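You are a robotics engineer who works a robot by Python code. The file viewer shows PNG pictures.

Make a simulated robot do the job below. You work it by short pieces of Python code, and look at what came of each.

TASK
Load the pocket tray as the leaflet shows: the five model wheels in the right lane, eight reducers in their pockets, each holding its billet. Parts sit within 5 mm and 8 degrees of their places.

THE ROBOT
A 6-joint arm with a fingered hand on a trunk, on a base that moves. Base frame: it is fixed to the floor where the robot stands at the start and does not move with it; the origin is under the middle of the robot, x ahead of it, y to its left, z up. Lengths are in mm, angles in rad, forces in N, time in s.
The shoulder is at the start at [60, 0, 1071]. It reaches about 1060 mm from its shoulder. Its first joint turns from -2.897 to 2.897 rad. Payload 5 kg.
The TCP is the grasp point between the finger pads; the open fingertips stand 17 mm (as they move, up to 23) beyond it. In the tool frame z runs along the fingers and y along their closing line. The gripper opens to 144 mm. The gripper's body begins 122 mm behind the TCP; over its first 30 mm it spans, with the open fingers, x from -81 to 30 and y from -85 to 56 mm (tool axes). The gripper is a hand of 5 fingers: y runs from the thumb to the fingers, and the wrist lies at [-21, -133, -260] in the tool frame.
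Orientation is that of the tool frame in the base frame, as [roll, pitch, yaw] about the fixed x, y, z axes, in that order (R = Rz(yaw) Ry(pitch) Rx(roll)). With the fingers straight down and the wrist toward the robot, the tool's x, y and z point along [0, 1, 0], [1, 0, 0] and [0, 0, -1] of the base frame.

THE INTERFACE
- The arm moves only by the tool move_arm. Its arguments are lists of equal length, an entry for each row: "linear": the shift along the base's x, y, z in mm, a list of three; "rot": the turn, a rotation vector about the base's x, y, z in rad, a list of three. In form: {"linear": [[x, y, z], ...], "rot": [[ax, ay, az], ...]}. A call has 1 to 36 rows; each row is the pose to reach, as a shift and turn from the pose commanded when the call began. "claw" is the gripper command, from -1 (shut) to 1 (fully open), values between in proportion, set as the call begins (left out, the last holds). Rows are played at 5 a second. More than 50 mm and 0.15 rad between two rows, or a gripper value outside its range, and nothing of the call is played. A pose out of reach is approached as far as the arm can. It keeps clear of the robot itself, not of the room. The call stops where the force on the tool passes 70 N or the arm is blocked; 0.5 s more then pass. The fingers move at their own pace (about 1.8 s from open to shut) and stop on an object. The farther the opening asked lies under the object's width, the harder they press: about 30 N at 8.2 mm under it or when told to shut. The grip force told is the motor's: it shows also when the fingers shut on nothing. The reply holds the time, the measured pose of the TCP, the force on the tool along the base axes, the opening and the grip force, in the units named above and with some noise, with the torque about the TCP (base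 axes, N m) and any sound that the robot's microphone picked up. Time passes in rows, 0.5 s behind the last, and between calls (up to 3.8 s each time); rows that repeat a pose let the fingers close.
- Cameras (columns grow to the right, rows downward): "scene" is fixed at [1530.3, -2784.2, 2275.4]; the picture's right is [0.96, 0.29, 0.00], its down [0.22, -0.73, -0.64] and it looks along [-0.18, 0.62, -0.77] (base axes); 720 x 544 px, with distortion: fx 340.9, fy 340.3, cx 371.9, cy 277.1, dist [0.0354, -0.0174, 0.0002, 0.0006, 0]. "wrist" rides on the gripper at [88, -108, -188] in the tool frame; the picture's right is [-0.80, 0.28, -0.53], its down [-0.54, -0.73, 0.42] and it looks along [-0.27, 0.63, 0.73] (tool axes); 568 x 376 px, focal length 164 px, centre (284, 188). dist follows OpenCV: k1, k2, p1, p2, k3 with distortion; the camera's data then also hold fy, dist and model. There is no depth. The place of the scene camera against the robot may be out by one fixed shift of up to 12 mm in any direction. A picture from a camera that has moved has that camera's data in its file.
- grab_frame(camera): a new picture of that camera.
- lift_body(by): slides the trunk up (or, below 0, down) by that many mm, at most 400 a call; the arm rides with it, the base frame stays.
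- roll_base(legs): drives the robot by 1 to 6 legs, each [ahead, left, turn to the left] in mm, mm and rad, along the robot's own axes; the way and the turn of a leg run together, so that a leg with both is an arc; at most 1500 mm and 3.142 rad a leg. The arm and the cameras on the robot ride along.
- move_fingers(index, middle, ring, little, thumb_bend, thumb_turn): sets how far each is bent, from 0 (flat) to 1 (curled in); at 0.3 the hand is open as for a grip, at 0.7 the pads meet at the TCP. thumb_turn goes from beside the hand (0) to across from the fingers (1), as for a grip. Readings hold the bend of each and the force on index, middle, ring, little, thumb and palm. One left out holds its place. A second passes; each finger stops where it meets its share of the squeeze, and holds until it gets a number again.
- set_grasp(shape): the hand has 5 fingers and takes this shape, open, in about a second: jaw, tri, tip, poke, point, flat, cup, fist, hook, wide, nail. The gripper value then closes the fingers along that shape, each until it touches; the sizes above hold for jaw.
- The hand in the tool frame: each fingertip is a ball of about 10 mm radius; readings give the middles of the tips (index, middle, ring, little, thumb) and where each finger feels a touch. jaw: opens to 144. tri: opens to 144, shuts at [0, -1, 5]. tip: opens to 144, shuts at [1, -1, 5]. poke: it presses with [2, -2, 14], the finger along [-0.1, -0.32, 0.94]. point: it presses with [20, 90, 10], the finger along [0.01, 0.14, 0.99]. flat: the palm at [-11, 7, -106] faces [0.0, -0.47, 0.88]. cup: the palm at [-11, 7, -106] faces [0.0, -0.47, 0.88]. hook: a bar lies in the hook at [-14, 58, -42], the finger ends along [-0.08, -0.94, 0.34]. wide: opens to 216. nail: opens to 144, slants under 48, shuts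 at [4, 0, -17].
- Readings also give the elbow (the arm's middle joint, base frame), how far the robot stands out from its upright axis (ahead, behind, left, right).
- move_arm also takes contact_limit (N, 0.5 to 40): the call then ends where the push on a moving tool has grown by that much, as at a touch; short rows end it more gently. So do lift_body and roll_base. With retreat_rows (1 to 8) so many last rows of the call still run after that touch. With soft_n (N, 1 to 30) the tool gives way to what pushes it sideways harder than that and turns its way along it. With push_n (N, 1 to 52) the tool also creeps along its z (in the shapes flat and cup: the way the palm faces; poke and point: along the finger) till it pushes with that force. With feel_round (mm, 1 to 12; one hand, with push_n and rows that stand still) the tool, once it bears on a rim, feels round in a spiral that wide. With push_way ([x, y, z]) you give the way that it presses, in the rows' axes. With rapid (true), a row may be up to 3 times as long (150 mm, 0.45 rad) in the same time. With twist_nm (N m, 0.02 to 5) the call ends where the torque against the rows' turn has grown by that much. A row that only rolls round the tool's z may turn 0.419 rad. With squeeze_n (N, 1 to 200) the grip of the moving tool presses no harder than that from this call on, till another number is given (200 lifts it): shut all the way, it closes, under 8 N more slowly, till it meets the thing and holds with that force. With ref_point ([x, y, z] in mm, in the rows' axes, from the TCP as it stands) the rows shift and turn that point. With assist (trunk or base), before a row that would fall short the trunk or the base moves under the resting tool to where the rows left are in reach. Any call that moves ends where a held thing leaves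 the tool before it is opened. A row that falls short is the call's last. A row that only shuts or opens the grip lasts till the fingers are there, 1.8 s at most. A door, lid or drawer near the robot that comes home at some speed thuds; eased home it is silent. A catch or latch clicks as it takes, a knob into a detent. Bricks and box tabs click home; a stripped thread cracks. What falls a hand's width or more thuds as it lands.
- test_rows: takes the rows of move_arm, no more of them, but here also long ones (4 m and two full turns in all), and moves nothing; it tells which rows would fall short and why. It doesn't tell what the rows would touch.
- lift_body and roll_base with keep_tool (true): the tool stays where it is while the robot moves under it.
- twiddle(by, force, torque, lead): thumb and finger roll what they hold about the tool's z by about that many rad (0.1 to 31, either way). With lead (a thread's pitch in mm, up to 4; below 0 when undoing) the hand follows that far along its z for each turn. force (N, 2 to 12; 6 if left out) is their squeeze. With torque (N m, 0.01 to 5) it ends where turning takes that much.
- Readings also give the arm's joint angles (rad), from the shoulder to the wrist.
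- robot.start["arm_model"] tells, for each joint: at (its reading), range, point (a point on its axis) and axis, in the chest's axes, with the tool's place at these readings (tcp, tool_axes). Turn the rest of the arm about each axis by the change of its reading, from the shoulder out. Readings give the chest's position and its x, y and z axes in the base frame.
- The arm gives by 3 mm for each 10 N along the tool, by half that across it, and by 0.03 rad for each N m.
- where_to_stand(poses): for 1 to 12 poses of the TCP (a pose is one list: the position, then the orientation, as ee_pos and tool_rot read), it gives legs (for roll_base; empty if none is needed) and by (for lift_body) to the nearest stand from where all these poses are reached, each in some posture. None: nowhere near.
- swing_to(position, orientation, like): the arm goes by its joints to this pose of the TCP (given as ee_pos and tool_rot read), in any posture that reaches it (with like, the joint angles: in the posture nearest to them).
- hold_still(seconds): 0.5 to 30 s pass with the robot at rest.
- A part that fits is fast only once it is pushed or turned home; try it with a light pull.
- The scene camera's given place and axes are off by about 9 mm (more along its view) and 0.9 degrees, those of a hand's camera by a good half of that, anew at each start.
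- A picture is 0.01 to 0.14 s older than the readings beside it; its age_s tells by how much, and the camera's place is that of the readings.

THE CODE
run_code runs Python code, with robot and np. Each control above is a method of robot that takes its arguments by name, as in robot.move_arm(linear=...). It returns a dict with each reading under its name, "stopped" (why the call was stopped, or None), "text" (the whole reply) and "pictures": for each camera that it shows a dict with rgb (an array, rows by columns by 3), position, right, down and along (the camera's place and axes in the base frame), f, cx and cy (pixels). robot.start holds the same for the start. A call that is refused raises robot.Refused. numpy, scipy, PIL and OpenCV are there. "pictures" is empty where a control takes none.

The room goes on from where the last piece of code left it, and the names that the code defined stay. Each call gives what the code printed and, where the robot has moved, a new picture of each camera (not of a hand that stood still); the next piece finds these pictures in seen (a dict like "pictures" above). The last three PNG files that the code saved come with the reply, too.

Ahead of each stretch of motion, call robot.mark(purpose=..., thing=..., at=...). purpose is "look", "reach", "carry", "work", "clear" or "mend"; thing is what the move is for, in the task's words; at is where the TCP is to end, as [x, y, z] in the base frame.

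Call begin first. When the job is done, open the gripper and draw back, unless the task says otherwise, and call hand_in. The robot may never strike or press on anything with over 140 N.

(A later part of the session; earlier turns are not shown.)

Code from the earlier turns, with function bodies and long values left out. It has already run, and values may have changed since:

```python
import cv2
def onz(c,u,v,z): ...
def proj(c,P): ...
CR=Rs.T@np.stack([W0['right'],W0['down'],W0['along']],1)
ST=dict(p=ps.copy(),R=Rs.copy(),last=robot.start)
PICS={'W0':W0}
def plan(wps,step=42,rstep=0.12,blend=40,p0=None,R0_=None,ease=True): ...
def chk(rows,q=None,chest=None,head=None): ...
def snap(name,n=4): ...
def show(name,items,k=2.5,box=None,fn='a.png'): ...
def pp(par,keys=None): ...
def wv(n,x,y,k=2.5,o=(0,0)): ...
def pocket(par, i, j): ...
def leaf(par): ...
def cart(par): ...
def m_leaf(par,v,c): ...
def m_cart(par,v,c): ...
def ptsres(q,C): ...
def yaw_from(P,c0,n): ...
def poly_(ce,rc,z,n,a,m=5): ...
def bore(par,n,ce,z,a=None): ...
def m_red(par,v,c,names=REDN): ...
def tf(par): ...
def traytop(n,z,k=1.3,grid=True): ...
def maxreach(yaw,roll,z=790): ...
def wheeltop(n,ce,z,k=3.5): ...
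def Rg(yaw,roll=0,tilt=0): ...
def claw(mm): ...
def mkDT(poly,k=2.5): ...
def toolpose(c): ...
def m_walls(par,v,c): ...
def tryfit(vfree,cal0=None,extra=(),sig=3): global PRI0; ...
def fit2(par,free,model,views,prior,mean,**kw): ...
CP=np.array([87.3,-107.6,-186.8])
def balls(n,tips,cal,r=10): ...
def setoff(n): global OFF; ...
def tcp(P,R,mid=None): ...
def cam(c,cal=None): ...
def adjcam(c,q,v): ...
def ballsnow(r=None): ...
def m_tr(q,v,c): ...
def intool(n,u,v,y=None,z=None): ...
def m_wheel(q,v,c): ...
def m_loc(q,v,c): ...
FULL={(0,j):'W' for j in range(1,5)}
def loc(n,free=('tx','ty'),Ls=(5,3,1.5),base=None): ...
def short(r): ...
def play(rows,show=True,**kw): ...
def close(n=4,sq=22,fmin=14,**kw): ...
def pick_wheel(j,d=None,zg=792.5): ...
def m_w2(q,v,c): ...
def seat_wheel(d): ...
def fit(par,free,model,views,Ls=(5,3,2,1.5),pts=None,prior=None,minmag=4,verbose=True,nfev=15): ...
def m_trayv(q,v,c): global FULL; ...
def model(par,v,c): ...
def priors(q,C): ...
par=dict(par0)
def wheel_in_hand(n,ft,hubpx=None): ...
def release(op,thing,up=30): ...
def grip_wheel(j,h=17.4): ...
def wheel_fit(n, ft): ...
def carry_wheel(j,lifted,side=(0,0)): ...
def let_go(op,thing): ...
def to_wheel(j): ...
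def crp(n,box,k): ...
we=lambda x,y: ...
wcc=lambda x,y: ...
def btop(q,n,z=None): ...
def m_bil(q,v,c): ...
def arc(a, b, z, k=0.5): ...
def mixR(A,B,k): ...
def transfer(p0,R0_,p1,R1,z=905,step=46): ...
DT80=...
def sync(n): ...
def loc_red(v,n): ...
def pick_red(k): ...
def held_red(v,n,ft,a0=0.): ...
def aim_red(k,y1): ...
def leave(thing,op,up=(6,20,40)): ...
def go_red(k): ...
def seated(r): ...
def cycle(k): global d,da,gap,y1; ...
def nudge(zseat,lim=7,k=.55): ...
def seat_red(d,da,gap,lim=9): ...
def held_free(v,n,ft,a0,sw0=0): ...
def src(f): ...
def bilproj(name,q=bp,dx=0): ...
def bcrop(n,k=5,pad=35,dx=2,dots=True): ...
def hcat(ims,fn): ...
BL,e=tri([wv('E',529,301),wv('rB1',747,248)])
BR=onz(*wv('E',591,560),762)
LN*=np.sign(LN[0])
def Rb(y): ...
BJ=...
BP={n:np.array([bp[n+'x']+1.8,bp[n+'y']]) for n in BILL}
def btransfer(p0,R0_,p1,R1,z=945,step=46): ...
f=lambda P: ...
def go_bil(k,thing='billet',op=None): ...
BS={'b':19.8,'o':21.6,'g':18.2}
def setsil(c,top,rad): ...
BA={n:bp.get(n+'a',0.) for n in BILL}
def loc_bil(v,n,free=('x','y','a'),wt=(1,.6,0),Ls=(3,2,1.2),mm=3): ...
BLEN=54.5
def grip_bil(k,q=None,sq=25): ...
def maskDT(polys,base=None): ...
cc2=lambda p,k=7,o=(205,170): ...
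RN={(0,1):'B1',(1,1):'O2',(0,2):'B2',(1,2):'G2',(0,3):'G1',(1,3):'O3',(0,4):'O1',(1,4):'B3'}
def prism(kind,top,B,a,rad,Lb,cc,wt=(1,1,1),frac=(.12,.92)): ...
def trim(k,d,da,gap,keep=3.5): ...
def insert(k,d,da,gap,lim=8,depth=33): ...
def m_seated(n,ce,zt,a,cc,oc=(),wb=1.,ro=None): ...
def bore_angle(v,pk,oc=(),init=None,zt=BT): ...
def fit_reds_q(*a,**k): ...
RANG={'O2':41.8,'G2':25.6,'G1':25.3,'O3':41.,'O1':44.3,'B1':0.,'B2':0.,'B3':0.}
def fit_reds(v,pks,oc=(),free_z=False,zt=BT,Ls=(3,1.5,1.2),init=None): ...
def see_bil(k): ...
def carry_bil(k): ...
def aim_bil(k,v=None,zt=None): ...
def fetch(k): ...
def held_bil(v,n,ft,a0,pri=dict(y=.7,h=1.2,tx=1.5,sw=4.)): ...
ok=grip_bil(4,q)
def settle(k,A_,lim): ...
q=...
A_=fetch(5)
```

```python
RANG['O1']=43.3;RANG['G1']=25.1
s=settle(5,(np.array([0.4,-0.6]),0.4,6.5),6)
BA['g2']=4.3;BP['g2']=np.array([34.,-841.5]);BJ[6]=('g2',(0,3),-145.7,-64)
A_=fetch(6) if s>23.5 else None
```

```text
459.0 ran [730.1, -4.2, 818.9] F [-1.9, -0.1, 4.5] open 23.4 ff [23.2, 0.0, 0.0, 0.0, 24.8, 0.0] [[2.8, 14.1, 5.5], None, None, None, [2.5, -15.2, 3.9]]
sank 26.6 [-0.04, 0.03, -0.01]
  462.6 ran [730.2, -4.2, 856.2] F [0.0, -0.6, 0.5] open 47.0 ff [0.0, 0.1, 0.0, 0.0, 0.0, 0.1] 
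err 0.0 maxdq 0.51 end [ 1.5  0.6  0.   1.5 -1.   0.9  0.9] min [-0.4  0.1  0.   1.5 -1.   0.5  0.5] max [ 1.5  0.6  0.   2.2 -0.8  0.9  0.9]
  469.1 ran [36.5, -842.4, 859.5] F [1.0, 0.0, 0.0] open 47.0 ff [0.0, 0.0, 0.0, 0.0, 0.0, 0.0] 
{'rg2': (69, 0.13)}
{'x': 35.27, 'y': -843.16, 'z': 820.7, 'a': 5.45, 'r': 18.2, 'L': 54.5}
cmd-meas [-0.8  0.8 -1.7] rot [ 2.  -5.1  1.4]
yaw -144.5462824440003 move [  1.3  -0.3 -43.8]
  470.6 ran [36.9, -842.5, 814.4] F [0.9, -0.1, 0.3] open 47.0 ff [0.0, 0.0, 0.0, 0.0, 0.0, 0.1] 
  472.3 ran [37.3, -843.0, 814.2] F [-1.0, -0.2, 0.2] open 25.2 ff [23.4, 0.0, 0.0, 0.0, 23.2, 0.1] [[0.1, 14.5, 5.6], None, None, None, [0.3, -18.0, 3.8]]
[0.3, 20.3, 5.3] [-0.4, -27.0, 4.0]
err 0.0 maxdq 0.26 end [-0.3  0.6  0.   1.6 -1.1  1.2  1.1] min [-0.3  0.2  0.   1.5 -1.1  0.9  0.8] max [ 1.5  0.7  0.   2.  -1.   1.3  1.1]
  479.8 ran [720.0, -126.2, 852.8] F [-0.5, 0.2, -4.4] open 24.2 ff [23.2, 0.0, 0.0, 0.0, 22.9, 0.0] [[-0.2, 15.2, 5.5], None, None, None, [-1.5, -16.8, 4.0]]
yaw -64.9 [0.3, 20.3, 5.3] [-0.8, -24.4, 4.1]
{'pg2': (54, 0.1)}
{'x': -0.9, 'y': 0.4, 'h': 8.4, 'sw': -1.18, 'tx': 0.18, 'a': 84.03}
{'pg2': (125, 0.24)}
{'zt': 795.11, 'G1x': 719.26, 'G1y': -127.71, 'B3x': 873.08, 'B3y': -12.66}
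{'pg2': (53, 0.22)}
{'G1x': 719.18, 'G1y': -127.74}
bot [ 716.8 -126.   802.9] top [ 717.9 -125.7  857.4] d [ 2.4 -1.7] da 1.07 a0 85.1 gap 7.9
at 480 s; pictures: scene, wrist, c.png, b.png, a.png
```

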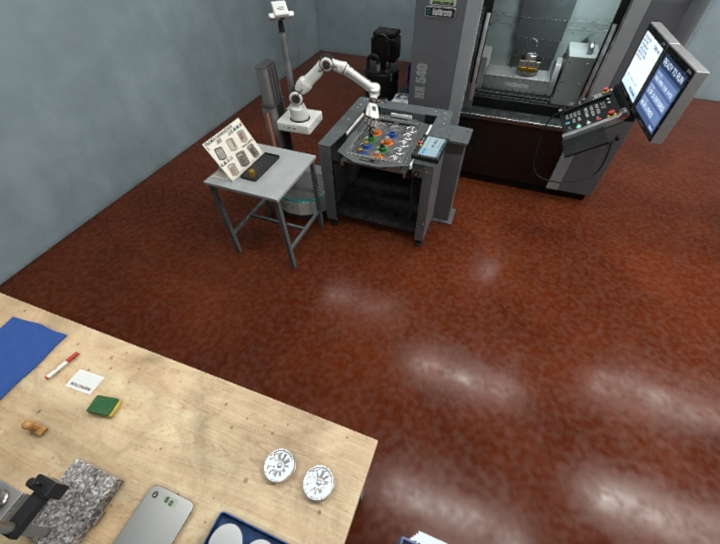

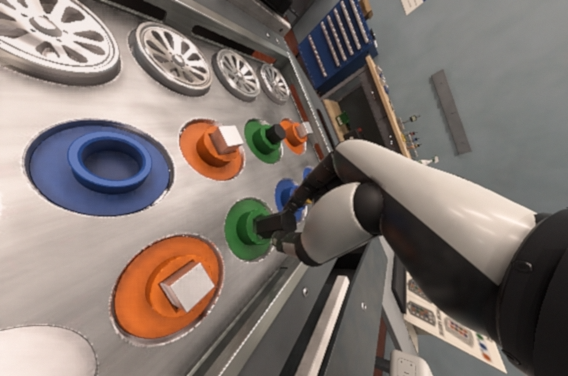

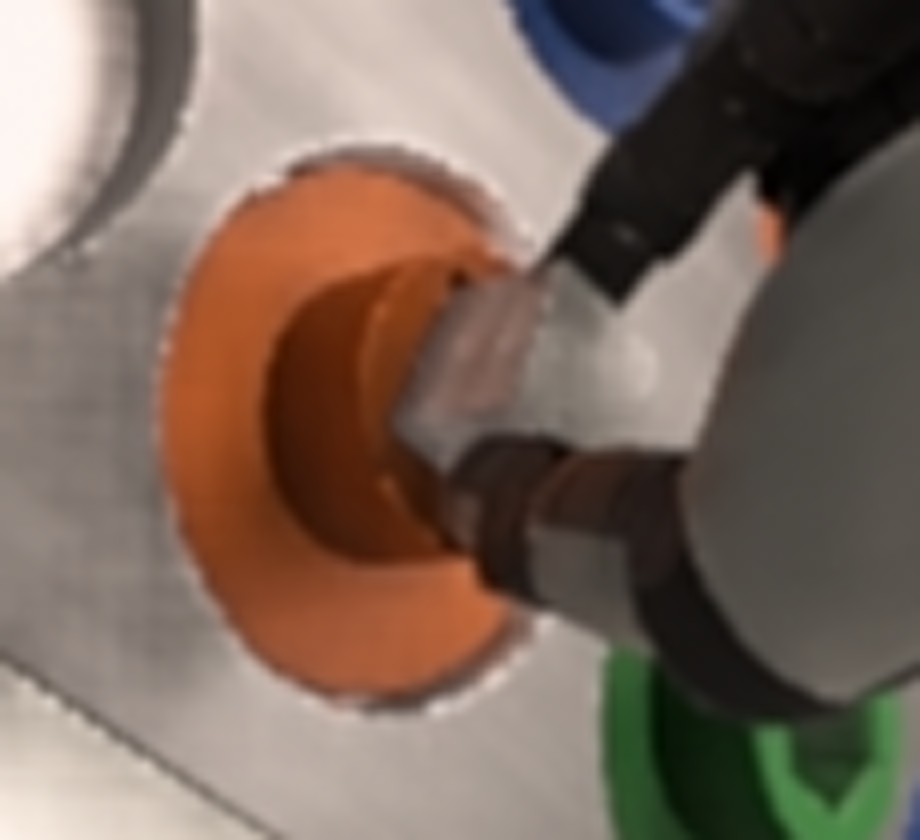

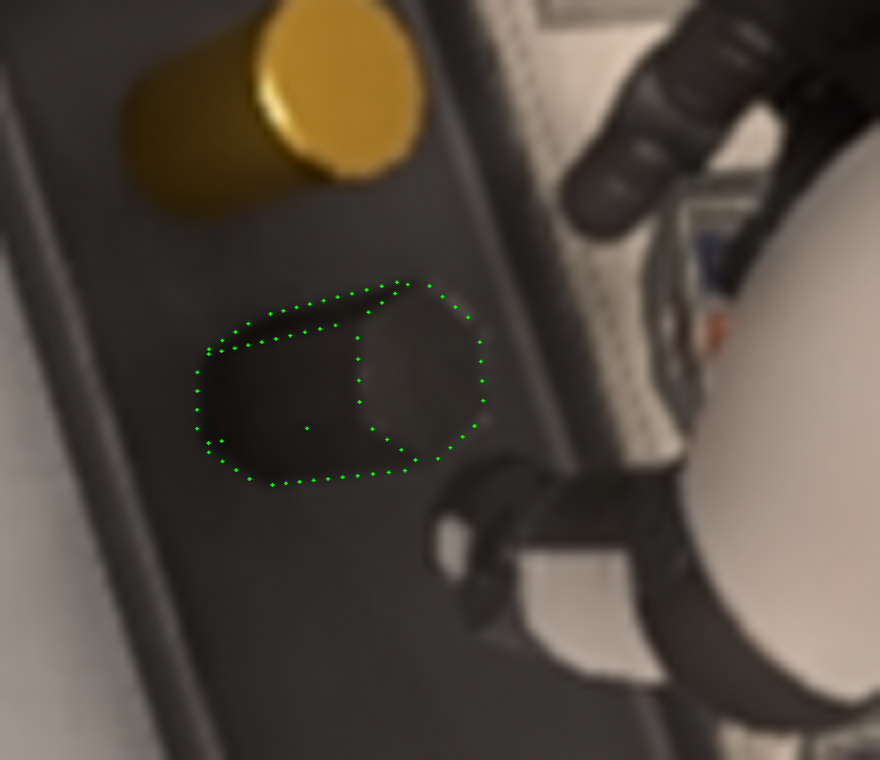

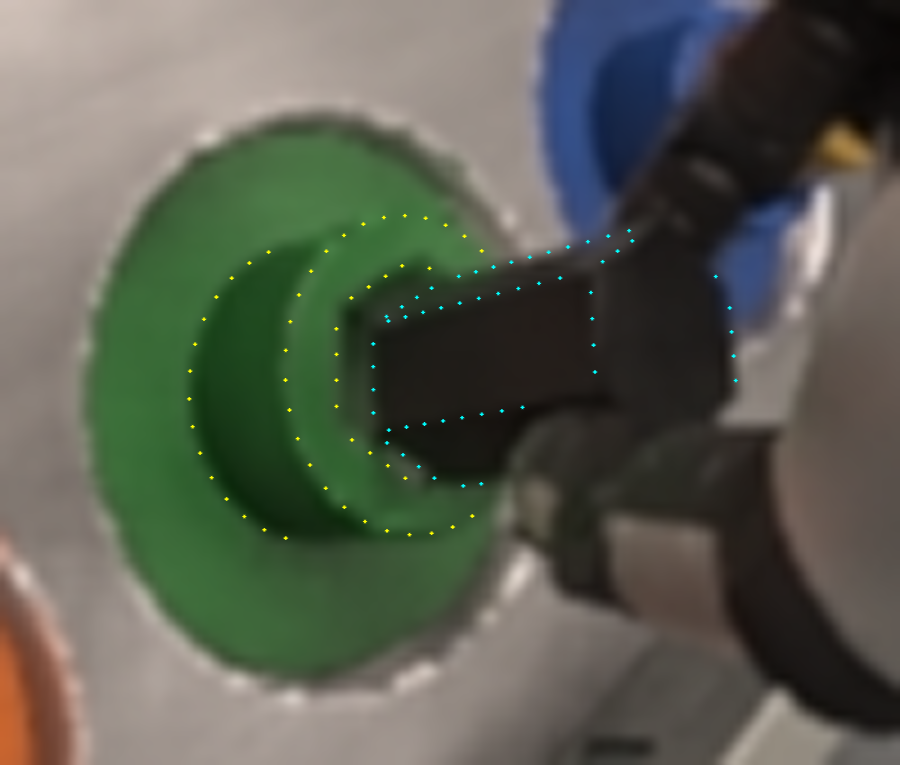

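```python
d,da,gap=A_
s=insert(6,np.array([2.1,-1.8]),0.7,gap,lim=7,depth=30);show('sg2',[],8,(215,175,330,280),'c.png')
BP['b3']=np.array([27.,-899.5])
A_=fetch(7) if s>23.5 else None
```

```text
482.6 STOP [723.1, -127.5, 819.1] F [-0.2, -0.9, -2.1] open 23.8 ff [23.3, 0.0, 0.0, 0.1, 23.3, 0.0] [[0.4, 15.0, 5.4], None, None, None, [-0.1, -17.0, 4.0]]
sank 27.0 [-0.07, -0.02, 0.02]
  485.5 ran [722.5, -129.1, 858.7] F [0.5, 0.3, 0.0] open 54.1 ff [0.1, 0.0, 0.1, 0.0, 0.0, 0.0] 
err 0.0 maxdq 0.26 end [ 1.6  0.7  0.   1.5 -0.8  0.6  0.4] min [-0.3  0.1  0.   1.5 -1.1  0.6  0.4] max [ 1.6  0.7  0.   2.1 -0.8  1.2  1.1]
  491.7 ran [29.0, -897.5, 858.0] F [-0.3, 0.0, 0.4] open 54.1 ff [0.1, 0.0, 0.1, 0.0, 0.1, 0.0] 
{'rb3': (52, 0.19)}
{'x': 25.23, 'y': -903.77, 'z': 820.7, 'a': 0.0, 'r': 19.8, 'L': 54.5}
cmd-meas [-0.6 -1.5 -0.6] rot [0.9 5.  3.7]
yaw -118 move [ -1.9  -5.  -43.1]
  493.0 ran [27.9, -904.8, 813.8] F [-0.2, 0.5, 0.8] open 54.1 ff [0.0, 0.0, 0.1, 0.1, 0.0, 0.0] 
  495.1 ran [27.7, -904.6, 814.0] F [-0.9, 1.1, 0.8] open 32.4 ff [23.3, 0.0, 0.1, 0.0, 23.9, 0.0] [[1.9, 17.8, 4.8], None, None, None, [0.0, -21.6, 4.3]]
[0.3, 25.1, 5.7] [0.1, -30.6, 3.8]
err 0.0 maxdq 0.46 end [-0.3  0.9  0.   1.1 -0.8  0.8  0.3] min [-0.3  0.   0.   1.1 -0.9  0.5  0.2] max [ 1.6  0.9  0.   2.2 -0.7  0.9  0.7]
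  503.4 ran [876.4, -12.3, 854.6] F [0.1, 0.0, -5.9] open 32.2 ff [23.2, 0.1, 0.0, 0.0, 23.2, 0.0] [[2.6, 17.5, 5.3], None, None, None, [-0.6, -20.7, 3.6]]
  503.8 ran [876.4, -12.2, 854.1] F [0.3, 0.4, -5.8] open 32.2 ff [23.3, 0.0, 0.1, 0.0, 23.2, 0.0] [[2.6, 18.2, 5.1], None, None, None, [0.2, -20.9, 3.7]]
yaw -15 [0.7, 23.6, 5.6] [1.1, -29.1, 3.9]
{'pb3': (34, 0.11)}
{'x': 0.72, 'y': -0.67, 'h': 9.52, 'sw': 0.17, 'tx': 0.32, 'a': 103.0}
{'pb3': (50, 0.19)}
{'zt': 797.9, 'B3x': 872.35, 'B3y': -11.09}
{'pb3': (50, 0.2)}
{'B3x': 872.93, 'B3y': -12.6}
bot [872.3 -12.1 804.2] top [872.6 -12.4 858.7] d [ 0.6 -0.5] da 0.0 a0 103.0 gap 8.9
at 504 s; pictures: scene, wrist, c.png, b.png, a.png
```

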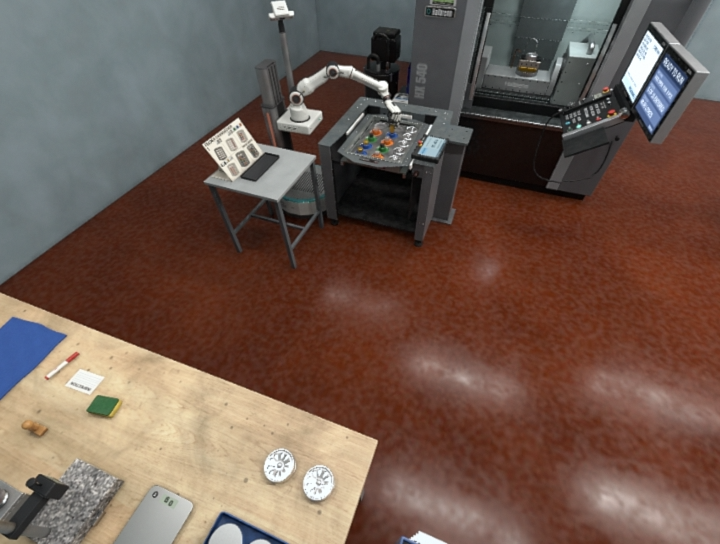

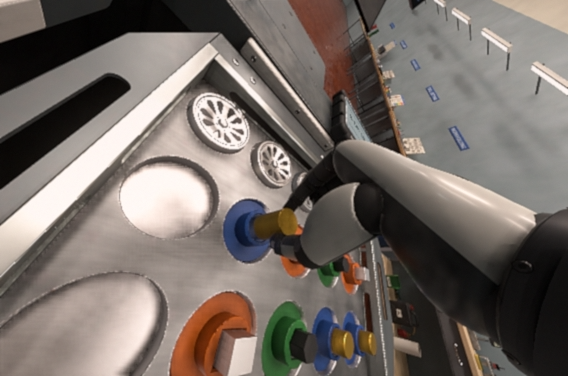

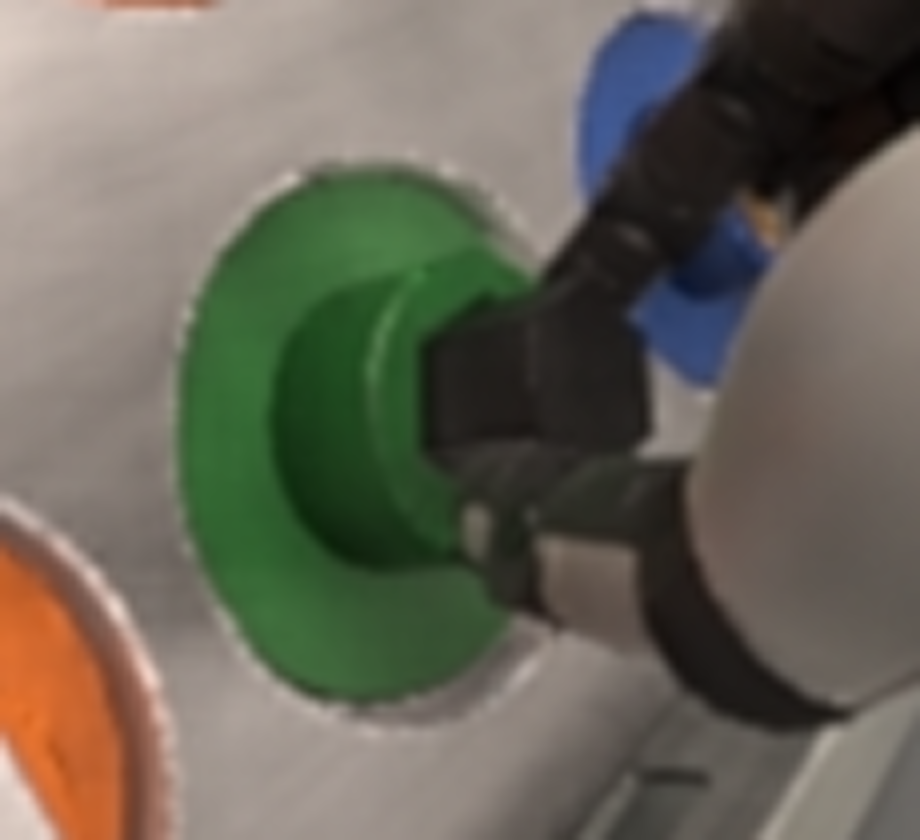

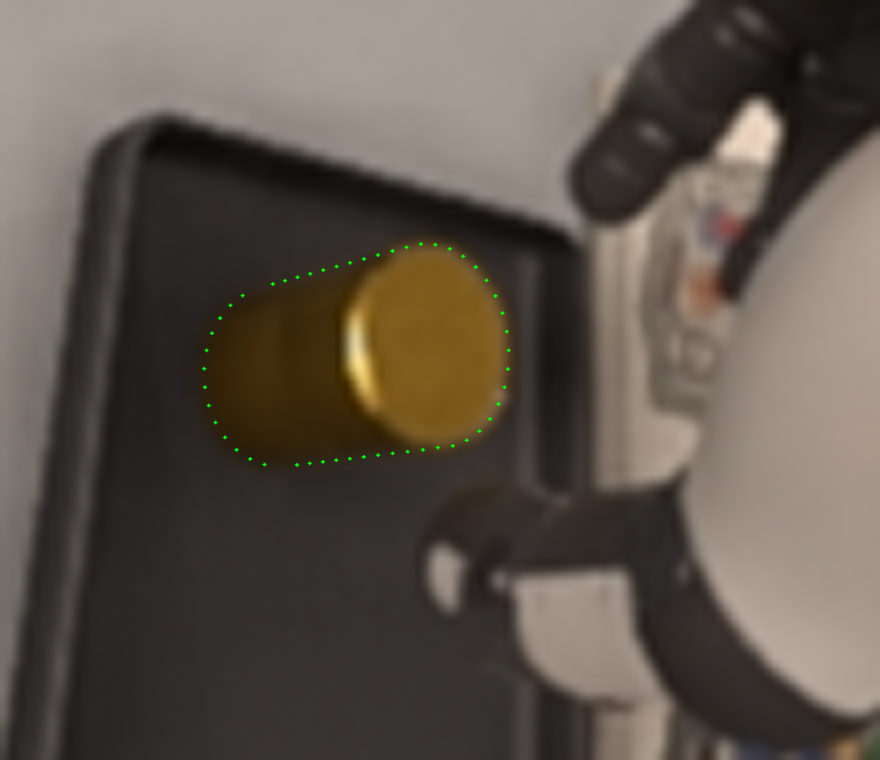

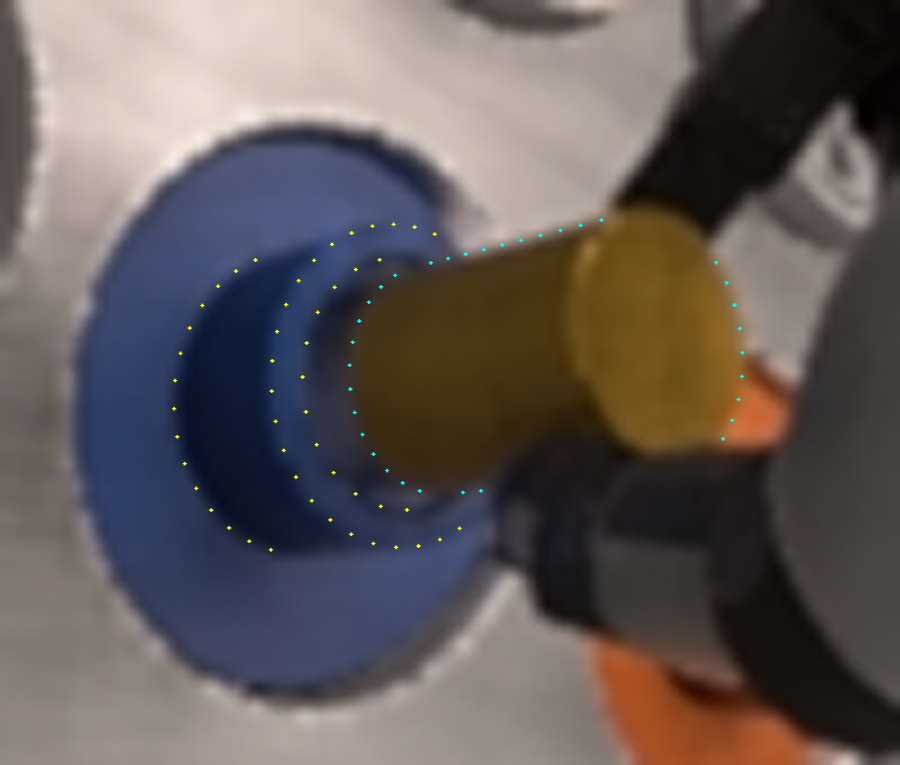

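```python
d,da,gap=A_
s=insert(7,d,0.,gap,lim=8,depth=30);show('sb3',[],8,(215,175,330,280),'c.png')
PP_=np.array([np.r_[pocket(par,i,j),795.] for i in range(3) for j in range(1,6)]);best=[]
ring=np.vstack([PP_+[45*np.cos(t),45*np.sin(t),0] for t in np.arange(6)*np.pi/3])
for x in range(560,801,40):
  for y in range(-480,-100,40):
    for z in(1000,1050,1100):
      for yaw in(-60,-45,-30,-15):
        for roll in (0,-15):
          R=Rg(yaw,roll);M=R@CR;c=dict(PICS['sb3'],position=np.array([x,y,z])+R@CP,right=M[:,0],down=M[:,1],along=M[:,2]);uv=proj(cam(c),ring)
          if uv.min()<3 or uv[:,0].max()>564 or uv[:,1].max()>372: continue
          if DT80[uv[:,1].astype(int),uv[:,0].astype(int)].min()>6: best.append((round(float(np.linalg.norm(PP_-c['position'],axis=1).max())),x,y,z,yaw,roll))
print(sorted(best)[:25])
```

```text
505.9 ran [876.9, -13.0, 816.6] F [-0.3, -0.7, -1.8] open 32.3 ff [23.5, 0.0, 0.0, 0.0, 23.6, 0.0] [[2.3, 18.0, 4.9], None, None, None, [0.4, -21.0, 3.7]]
sank 26.9 [0.01, -0.04, 0.0]
[(697, 680, -160, 1100, -45, 0), (735, 600, -200, 1100, -30, 0), (737, 560, -200, 1050, -15, -15), (741, 600, -200, 1100, -15, -15), (744, 640, -120, 1100, -30, -15), (751, 560, -280, 1050, -15, 0), (754, 600, -280, 1100, -15, 0), (761, 560, -160, 1100, -45, 0), (761, 600, -160, 1100, -15, -15), (765, 600, -120, 1100, -30, -15), (766, 560, -200, 1100, -15, -15), (782, 560, -280, 1100, -15, 0), (786, 560, -160, 1100, -15, -15), (787, 560, -120, 1100, -30, -15), (796, 560, -320, 1100, -15, 0)]
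at 506 s; pictures: scene, wrist, c.png
```

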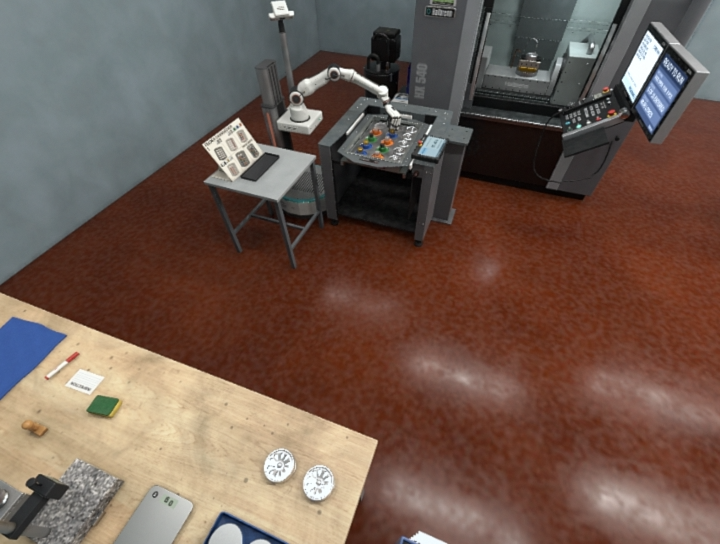

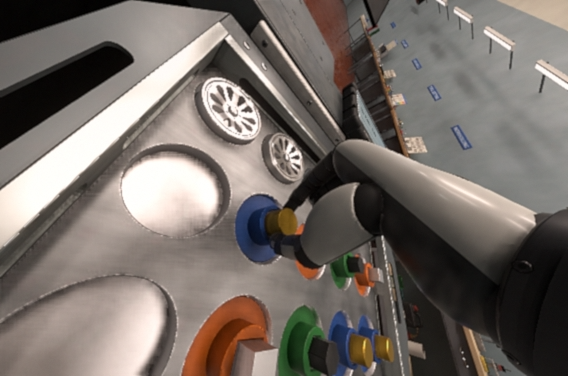

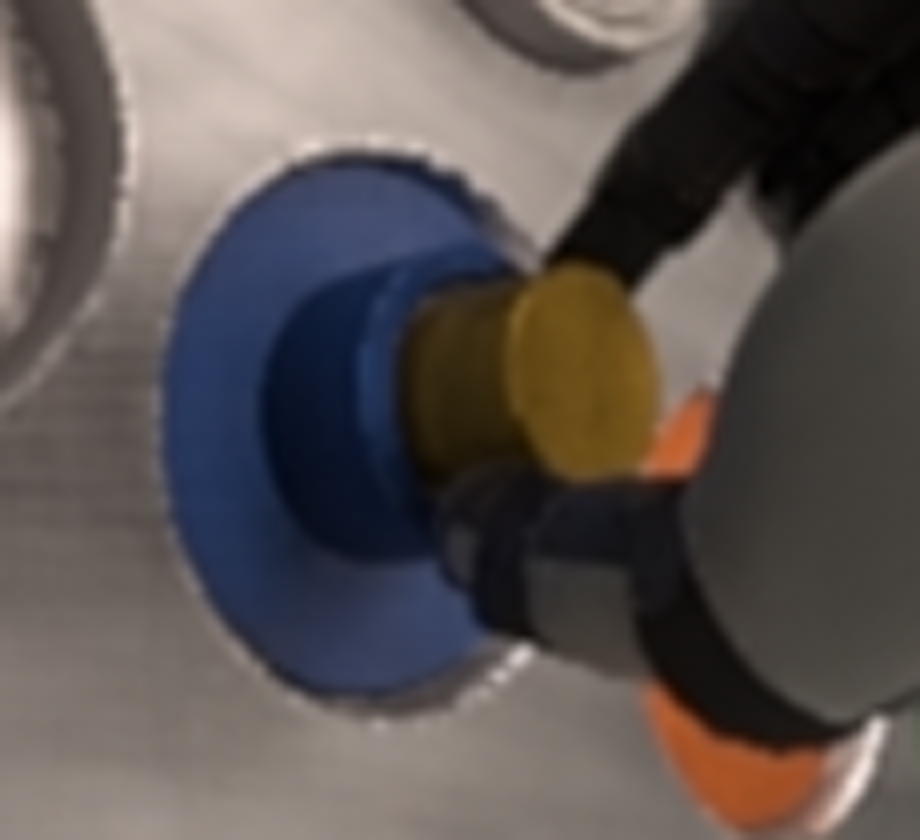

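```python
FULL[(1,4)]='B';p=ST['p'].copy();R=ST['R'].copy();end=np.array([660.,-170,1095])
rows=[(p,R)]*3+[(p+[0,0,z],R) for z in(6,20,44)]
rows+=plan([(p+[-5,-4,125],R),(end,Rg(-45))],step=44,blend=40,p0=rows[-1][0],R0_=R);chk(rows)
robot.mark(purpose='clear',thing='billet',at=end.tolist())
r=play(rows+[rows[-1]],claw=1);c=snap('fin',10)
uv=proj(cam(c),ring);lo=np.maximum(uv.min(0)-25,0).astype(int);hi=np.minimum(uv.max(0)+25,[568,376]).astype(int)
show('fin',[],4.5,(lo[0],lo[1],hi[0],hi[1]),'a.png');
```

```text
err 0.0 maxdq 0.37 end [-0.1 -0.1  0.   1.9 -0.7  0.9  0.6] min [-0.3 -0.1  0.   1.1 -0.8  0.7  0.2] max [-0.1  0.9  0.   1.9 -0.7  0.9  0.6]
  514.5 ran [662.1, -173.0, 1093.4] F [0.0, -0.1, -0.3] open 136.7 ff [0.1, 0.0, 0.0, 0.1, 0.0, 0.0]
at 517 s; pictures: scene, wrist, a.png
```

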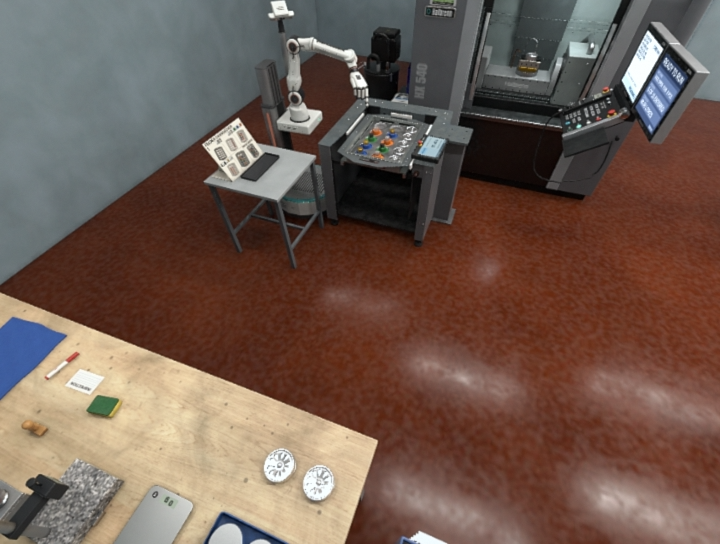

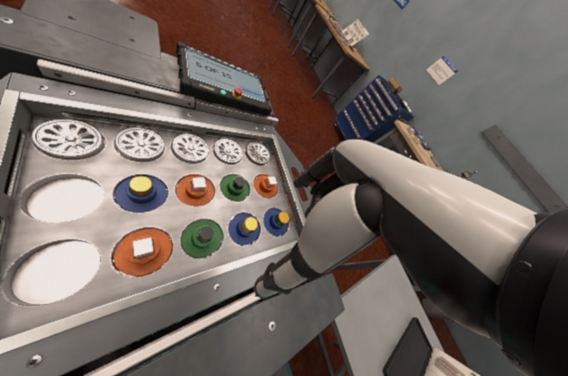

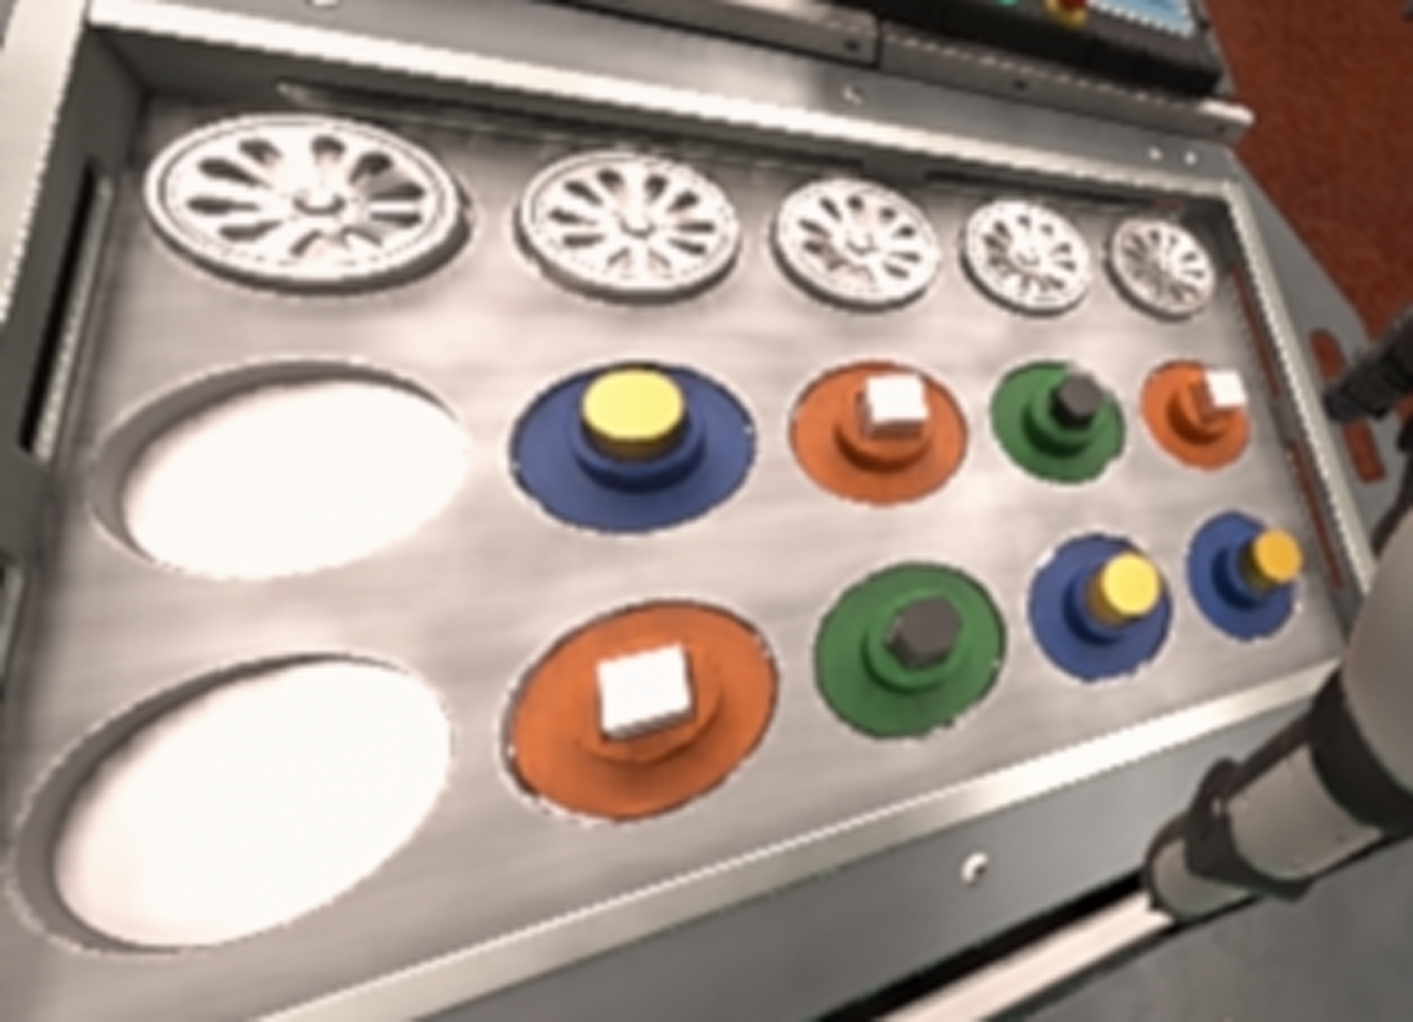

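```python
c=PICS['fin'];c['DT']=DT80
q=loc('fin',('tx','ty','tz','tyaw'),Ls=(3,1.5,1.2));cc=cam(c)
t=np.radians(q['tyaw']);E1=np.array([np.cos(t),np.sin(t)]);E2=np.array([-np.sin(t),np.cos(t)])
def rect(cc,rgb,P): uv=proj(cc,P.reshape(-1,3)).reshape(P.shape[0],P.shape[1],2).astype(np.float32);return cv2.remap(rgb,uv[...,0],uv[...,1],cv2.INTER_CUBIC)
gx,gy=np.meshgrid(np.arange(-250,250,.75),np.arange(350,-380,-.75));P=np.dstack([q['tx']+gx*E1[0]+gy*E2[0],q['ty']+gx*E1[1]+gy*E2[1],np.full(gx.shape,q['tz']+6)])
im1=rect(cc,c['rgb'],P)
u=(BR-BL)/np.linalg.norm(BR-BL);w=np.cross(LN,u);w*=np.sign(w[2]);a,b=np.meshgrid(np.arange(140,420,.3),np.arange(150,0,-.3))
im2=rect(cam(PICS['C']),PICS['C']['rgb'],BL+a[...,None]*u+b[...,None]*w)
hcat([im1,np.rot90(im2).copy()],'a.png')
for pk,n in RN.items():
    kind={'B':'b','O':'o','G':'g'}[n[0]];ce=pocket(q,*pk);setsil(cc,np.r_[ce,0],19.8)
    qq=dict(x=ce[0],y=ce[1],a=RANG[n]);m=lambda z,v,c_:prism(kind,np.array([z['x'],z['y'],q['tz']+48.5]),np.eye(3),z['a'],BS[kind],BLEN,c_,(1,0,0))
    qq=fit(qq,['x','y']+(['a'] if kind!='b' else []),m,['fin'],Ls=(2,1.2),verbose=False);print(pk,n,(np.array([qq['x'],qq['y']])-ce).round(1),round(qq['a']-q['tyaw'],1) if kind!='b' else '')
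hcat([show('fin',[],6,(170,35,280,120),None),show('pG2',[],4,(250,0,450,150),None),show('pB1',[],4,(230,0,430,150),None)],'b.png')
```

```text
{'fin': (127, 0.17)}
{'tx': 864.41, 'ty': -138.03, 'tyaw': -3.91, 'tz': 774.86}
(0, 1) B1 [-0.3 -3.1] 
(1, 1) O2 [-1.4 -1.9] 46.3
(0, 2) B2 [ 1.1 -1.4] 
(1, 2) G2 [-1.   0.8] 34.0
(0, 3) G1 [ 1.3 -1.2] 29.7
(1, 3) O3 [ 0.3 -2. ] 46.3
(0, 4) O1 [ 0.5 -0.7] 48.4
(1, 4) B3 [ 1.9 -0.9]
at 517 s; pictures: a.png
```

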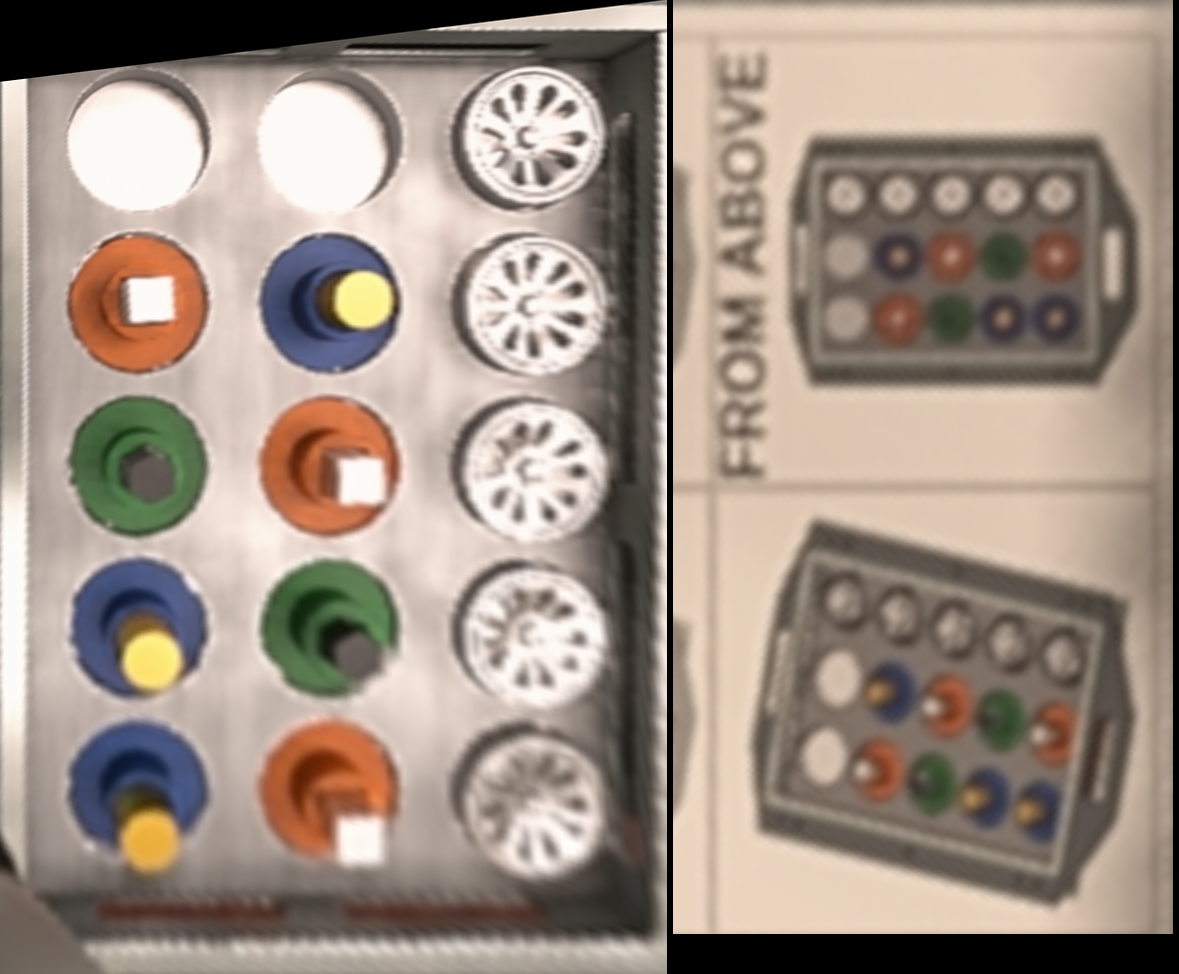

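```python
show('fin',[],8,(170,35,280,120),'a.png')
for n,c_ in PICS.items():
    if c_['rgb'].shape[0]==376 and 'position' in c_:
        Pp=onz(cam(PICS['fin']),215,73,870)[None];u_=proj(cam(c_),Pp)[0]
        if (Pp[0]-c_['position'])@c_['along']>50 and 0<u_[0]<568 and 0<u_[1]<376 and c_['position'][2]>1040: print(n,u_,c_['position'])
```

```text
W0 [365.2 149.4] [ 396.2  230.3 1223.4]
A [195.2  37.6] [ 581.8 -162.9 1216. ]
F [253.2  50.6] [ 631.3 -175.  1132.5]
G [314.3  82.3] [ 664.4  121.6 1105.1]
G2 [314.3  82.3] [ 664.4  121.6 1105.1]
fin [215.  73.] [ 645.9  -34.4 1281.7]
at 517 s; pictures: a.png
```

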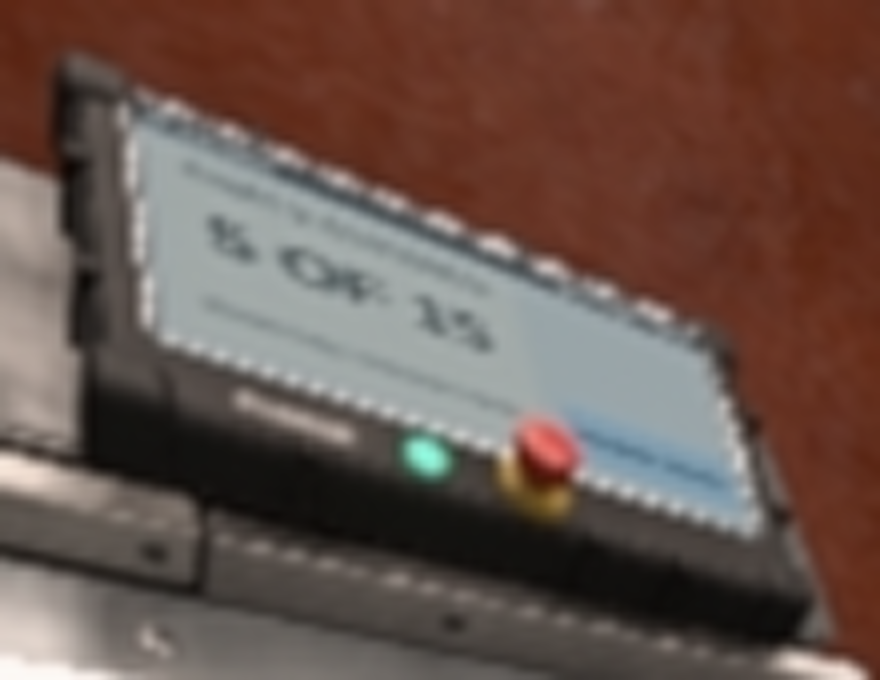

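```python
show('A',[],8,(140,0,260,80),'a.png');
```

```text
at 517 s; pictures: a.png
```

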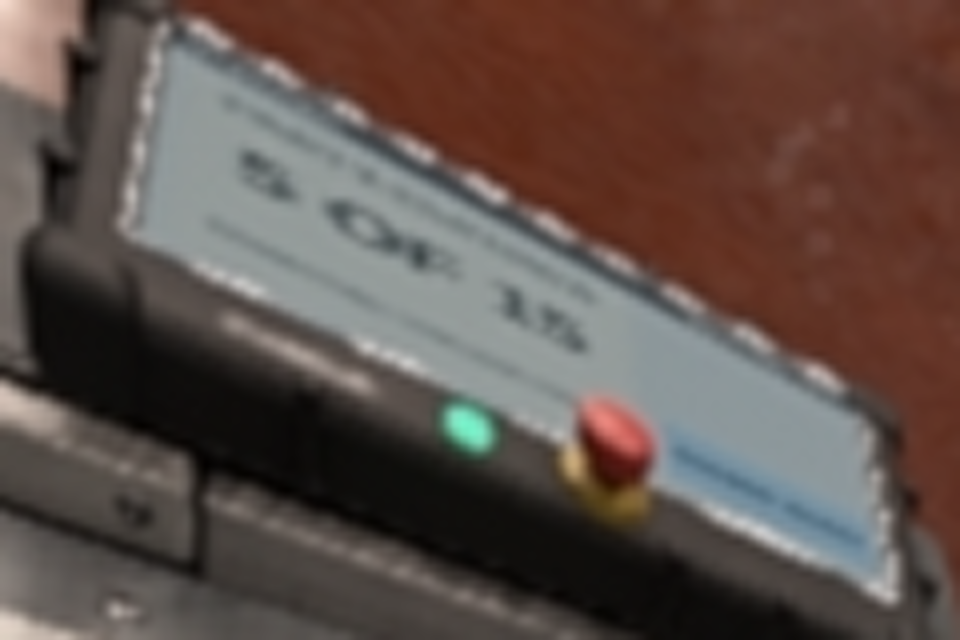

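Request:
hand_in()

```text
Handed in.
```

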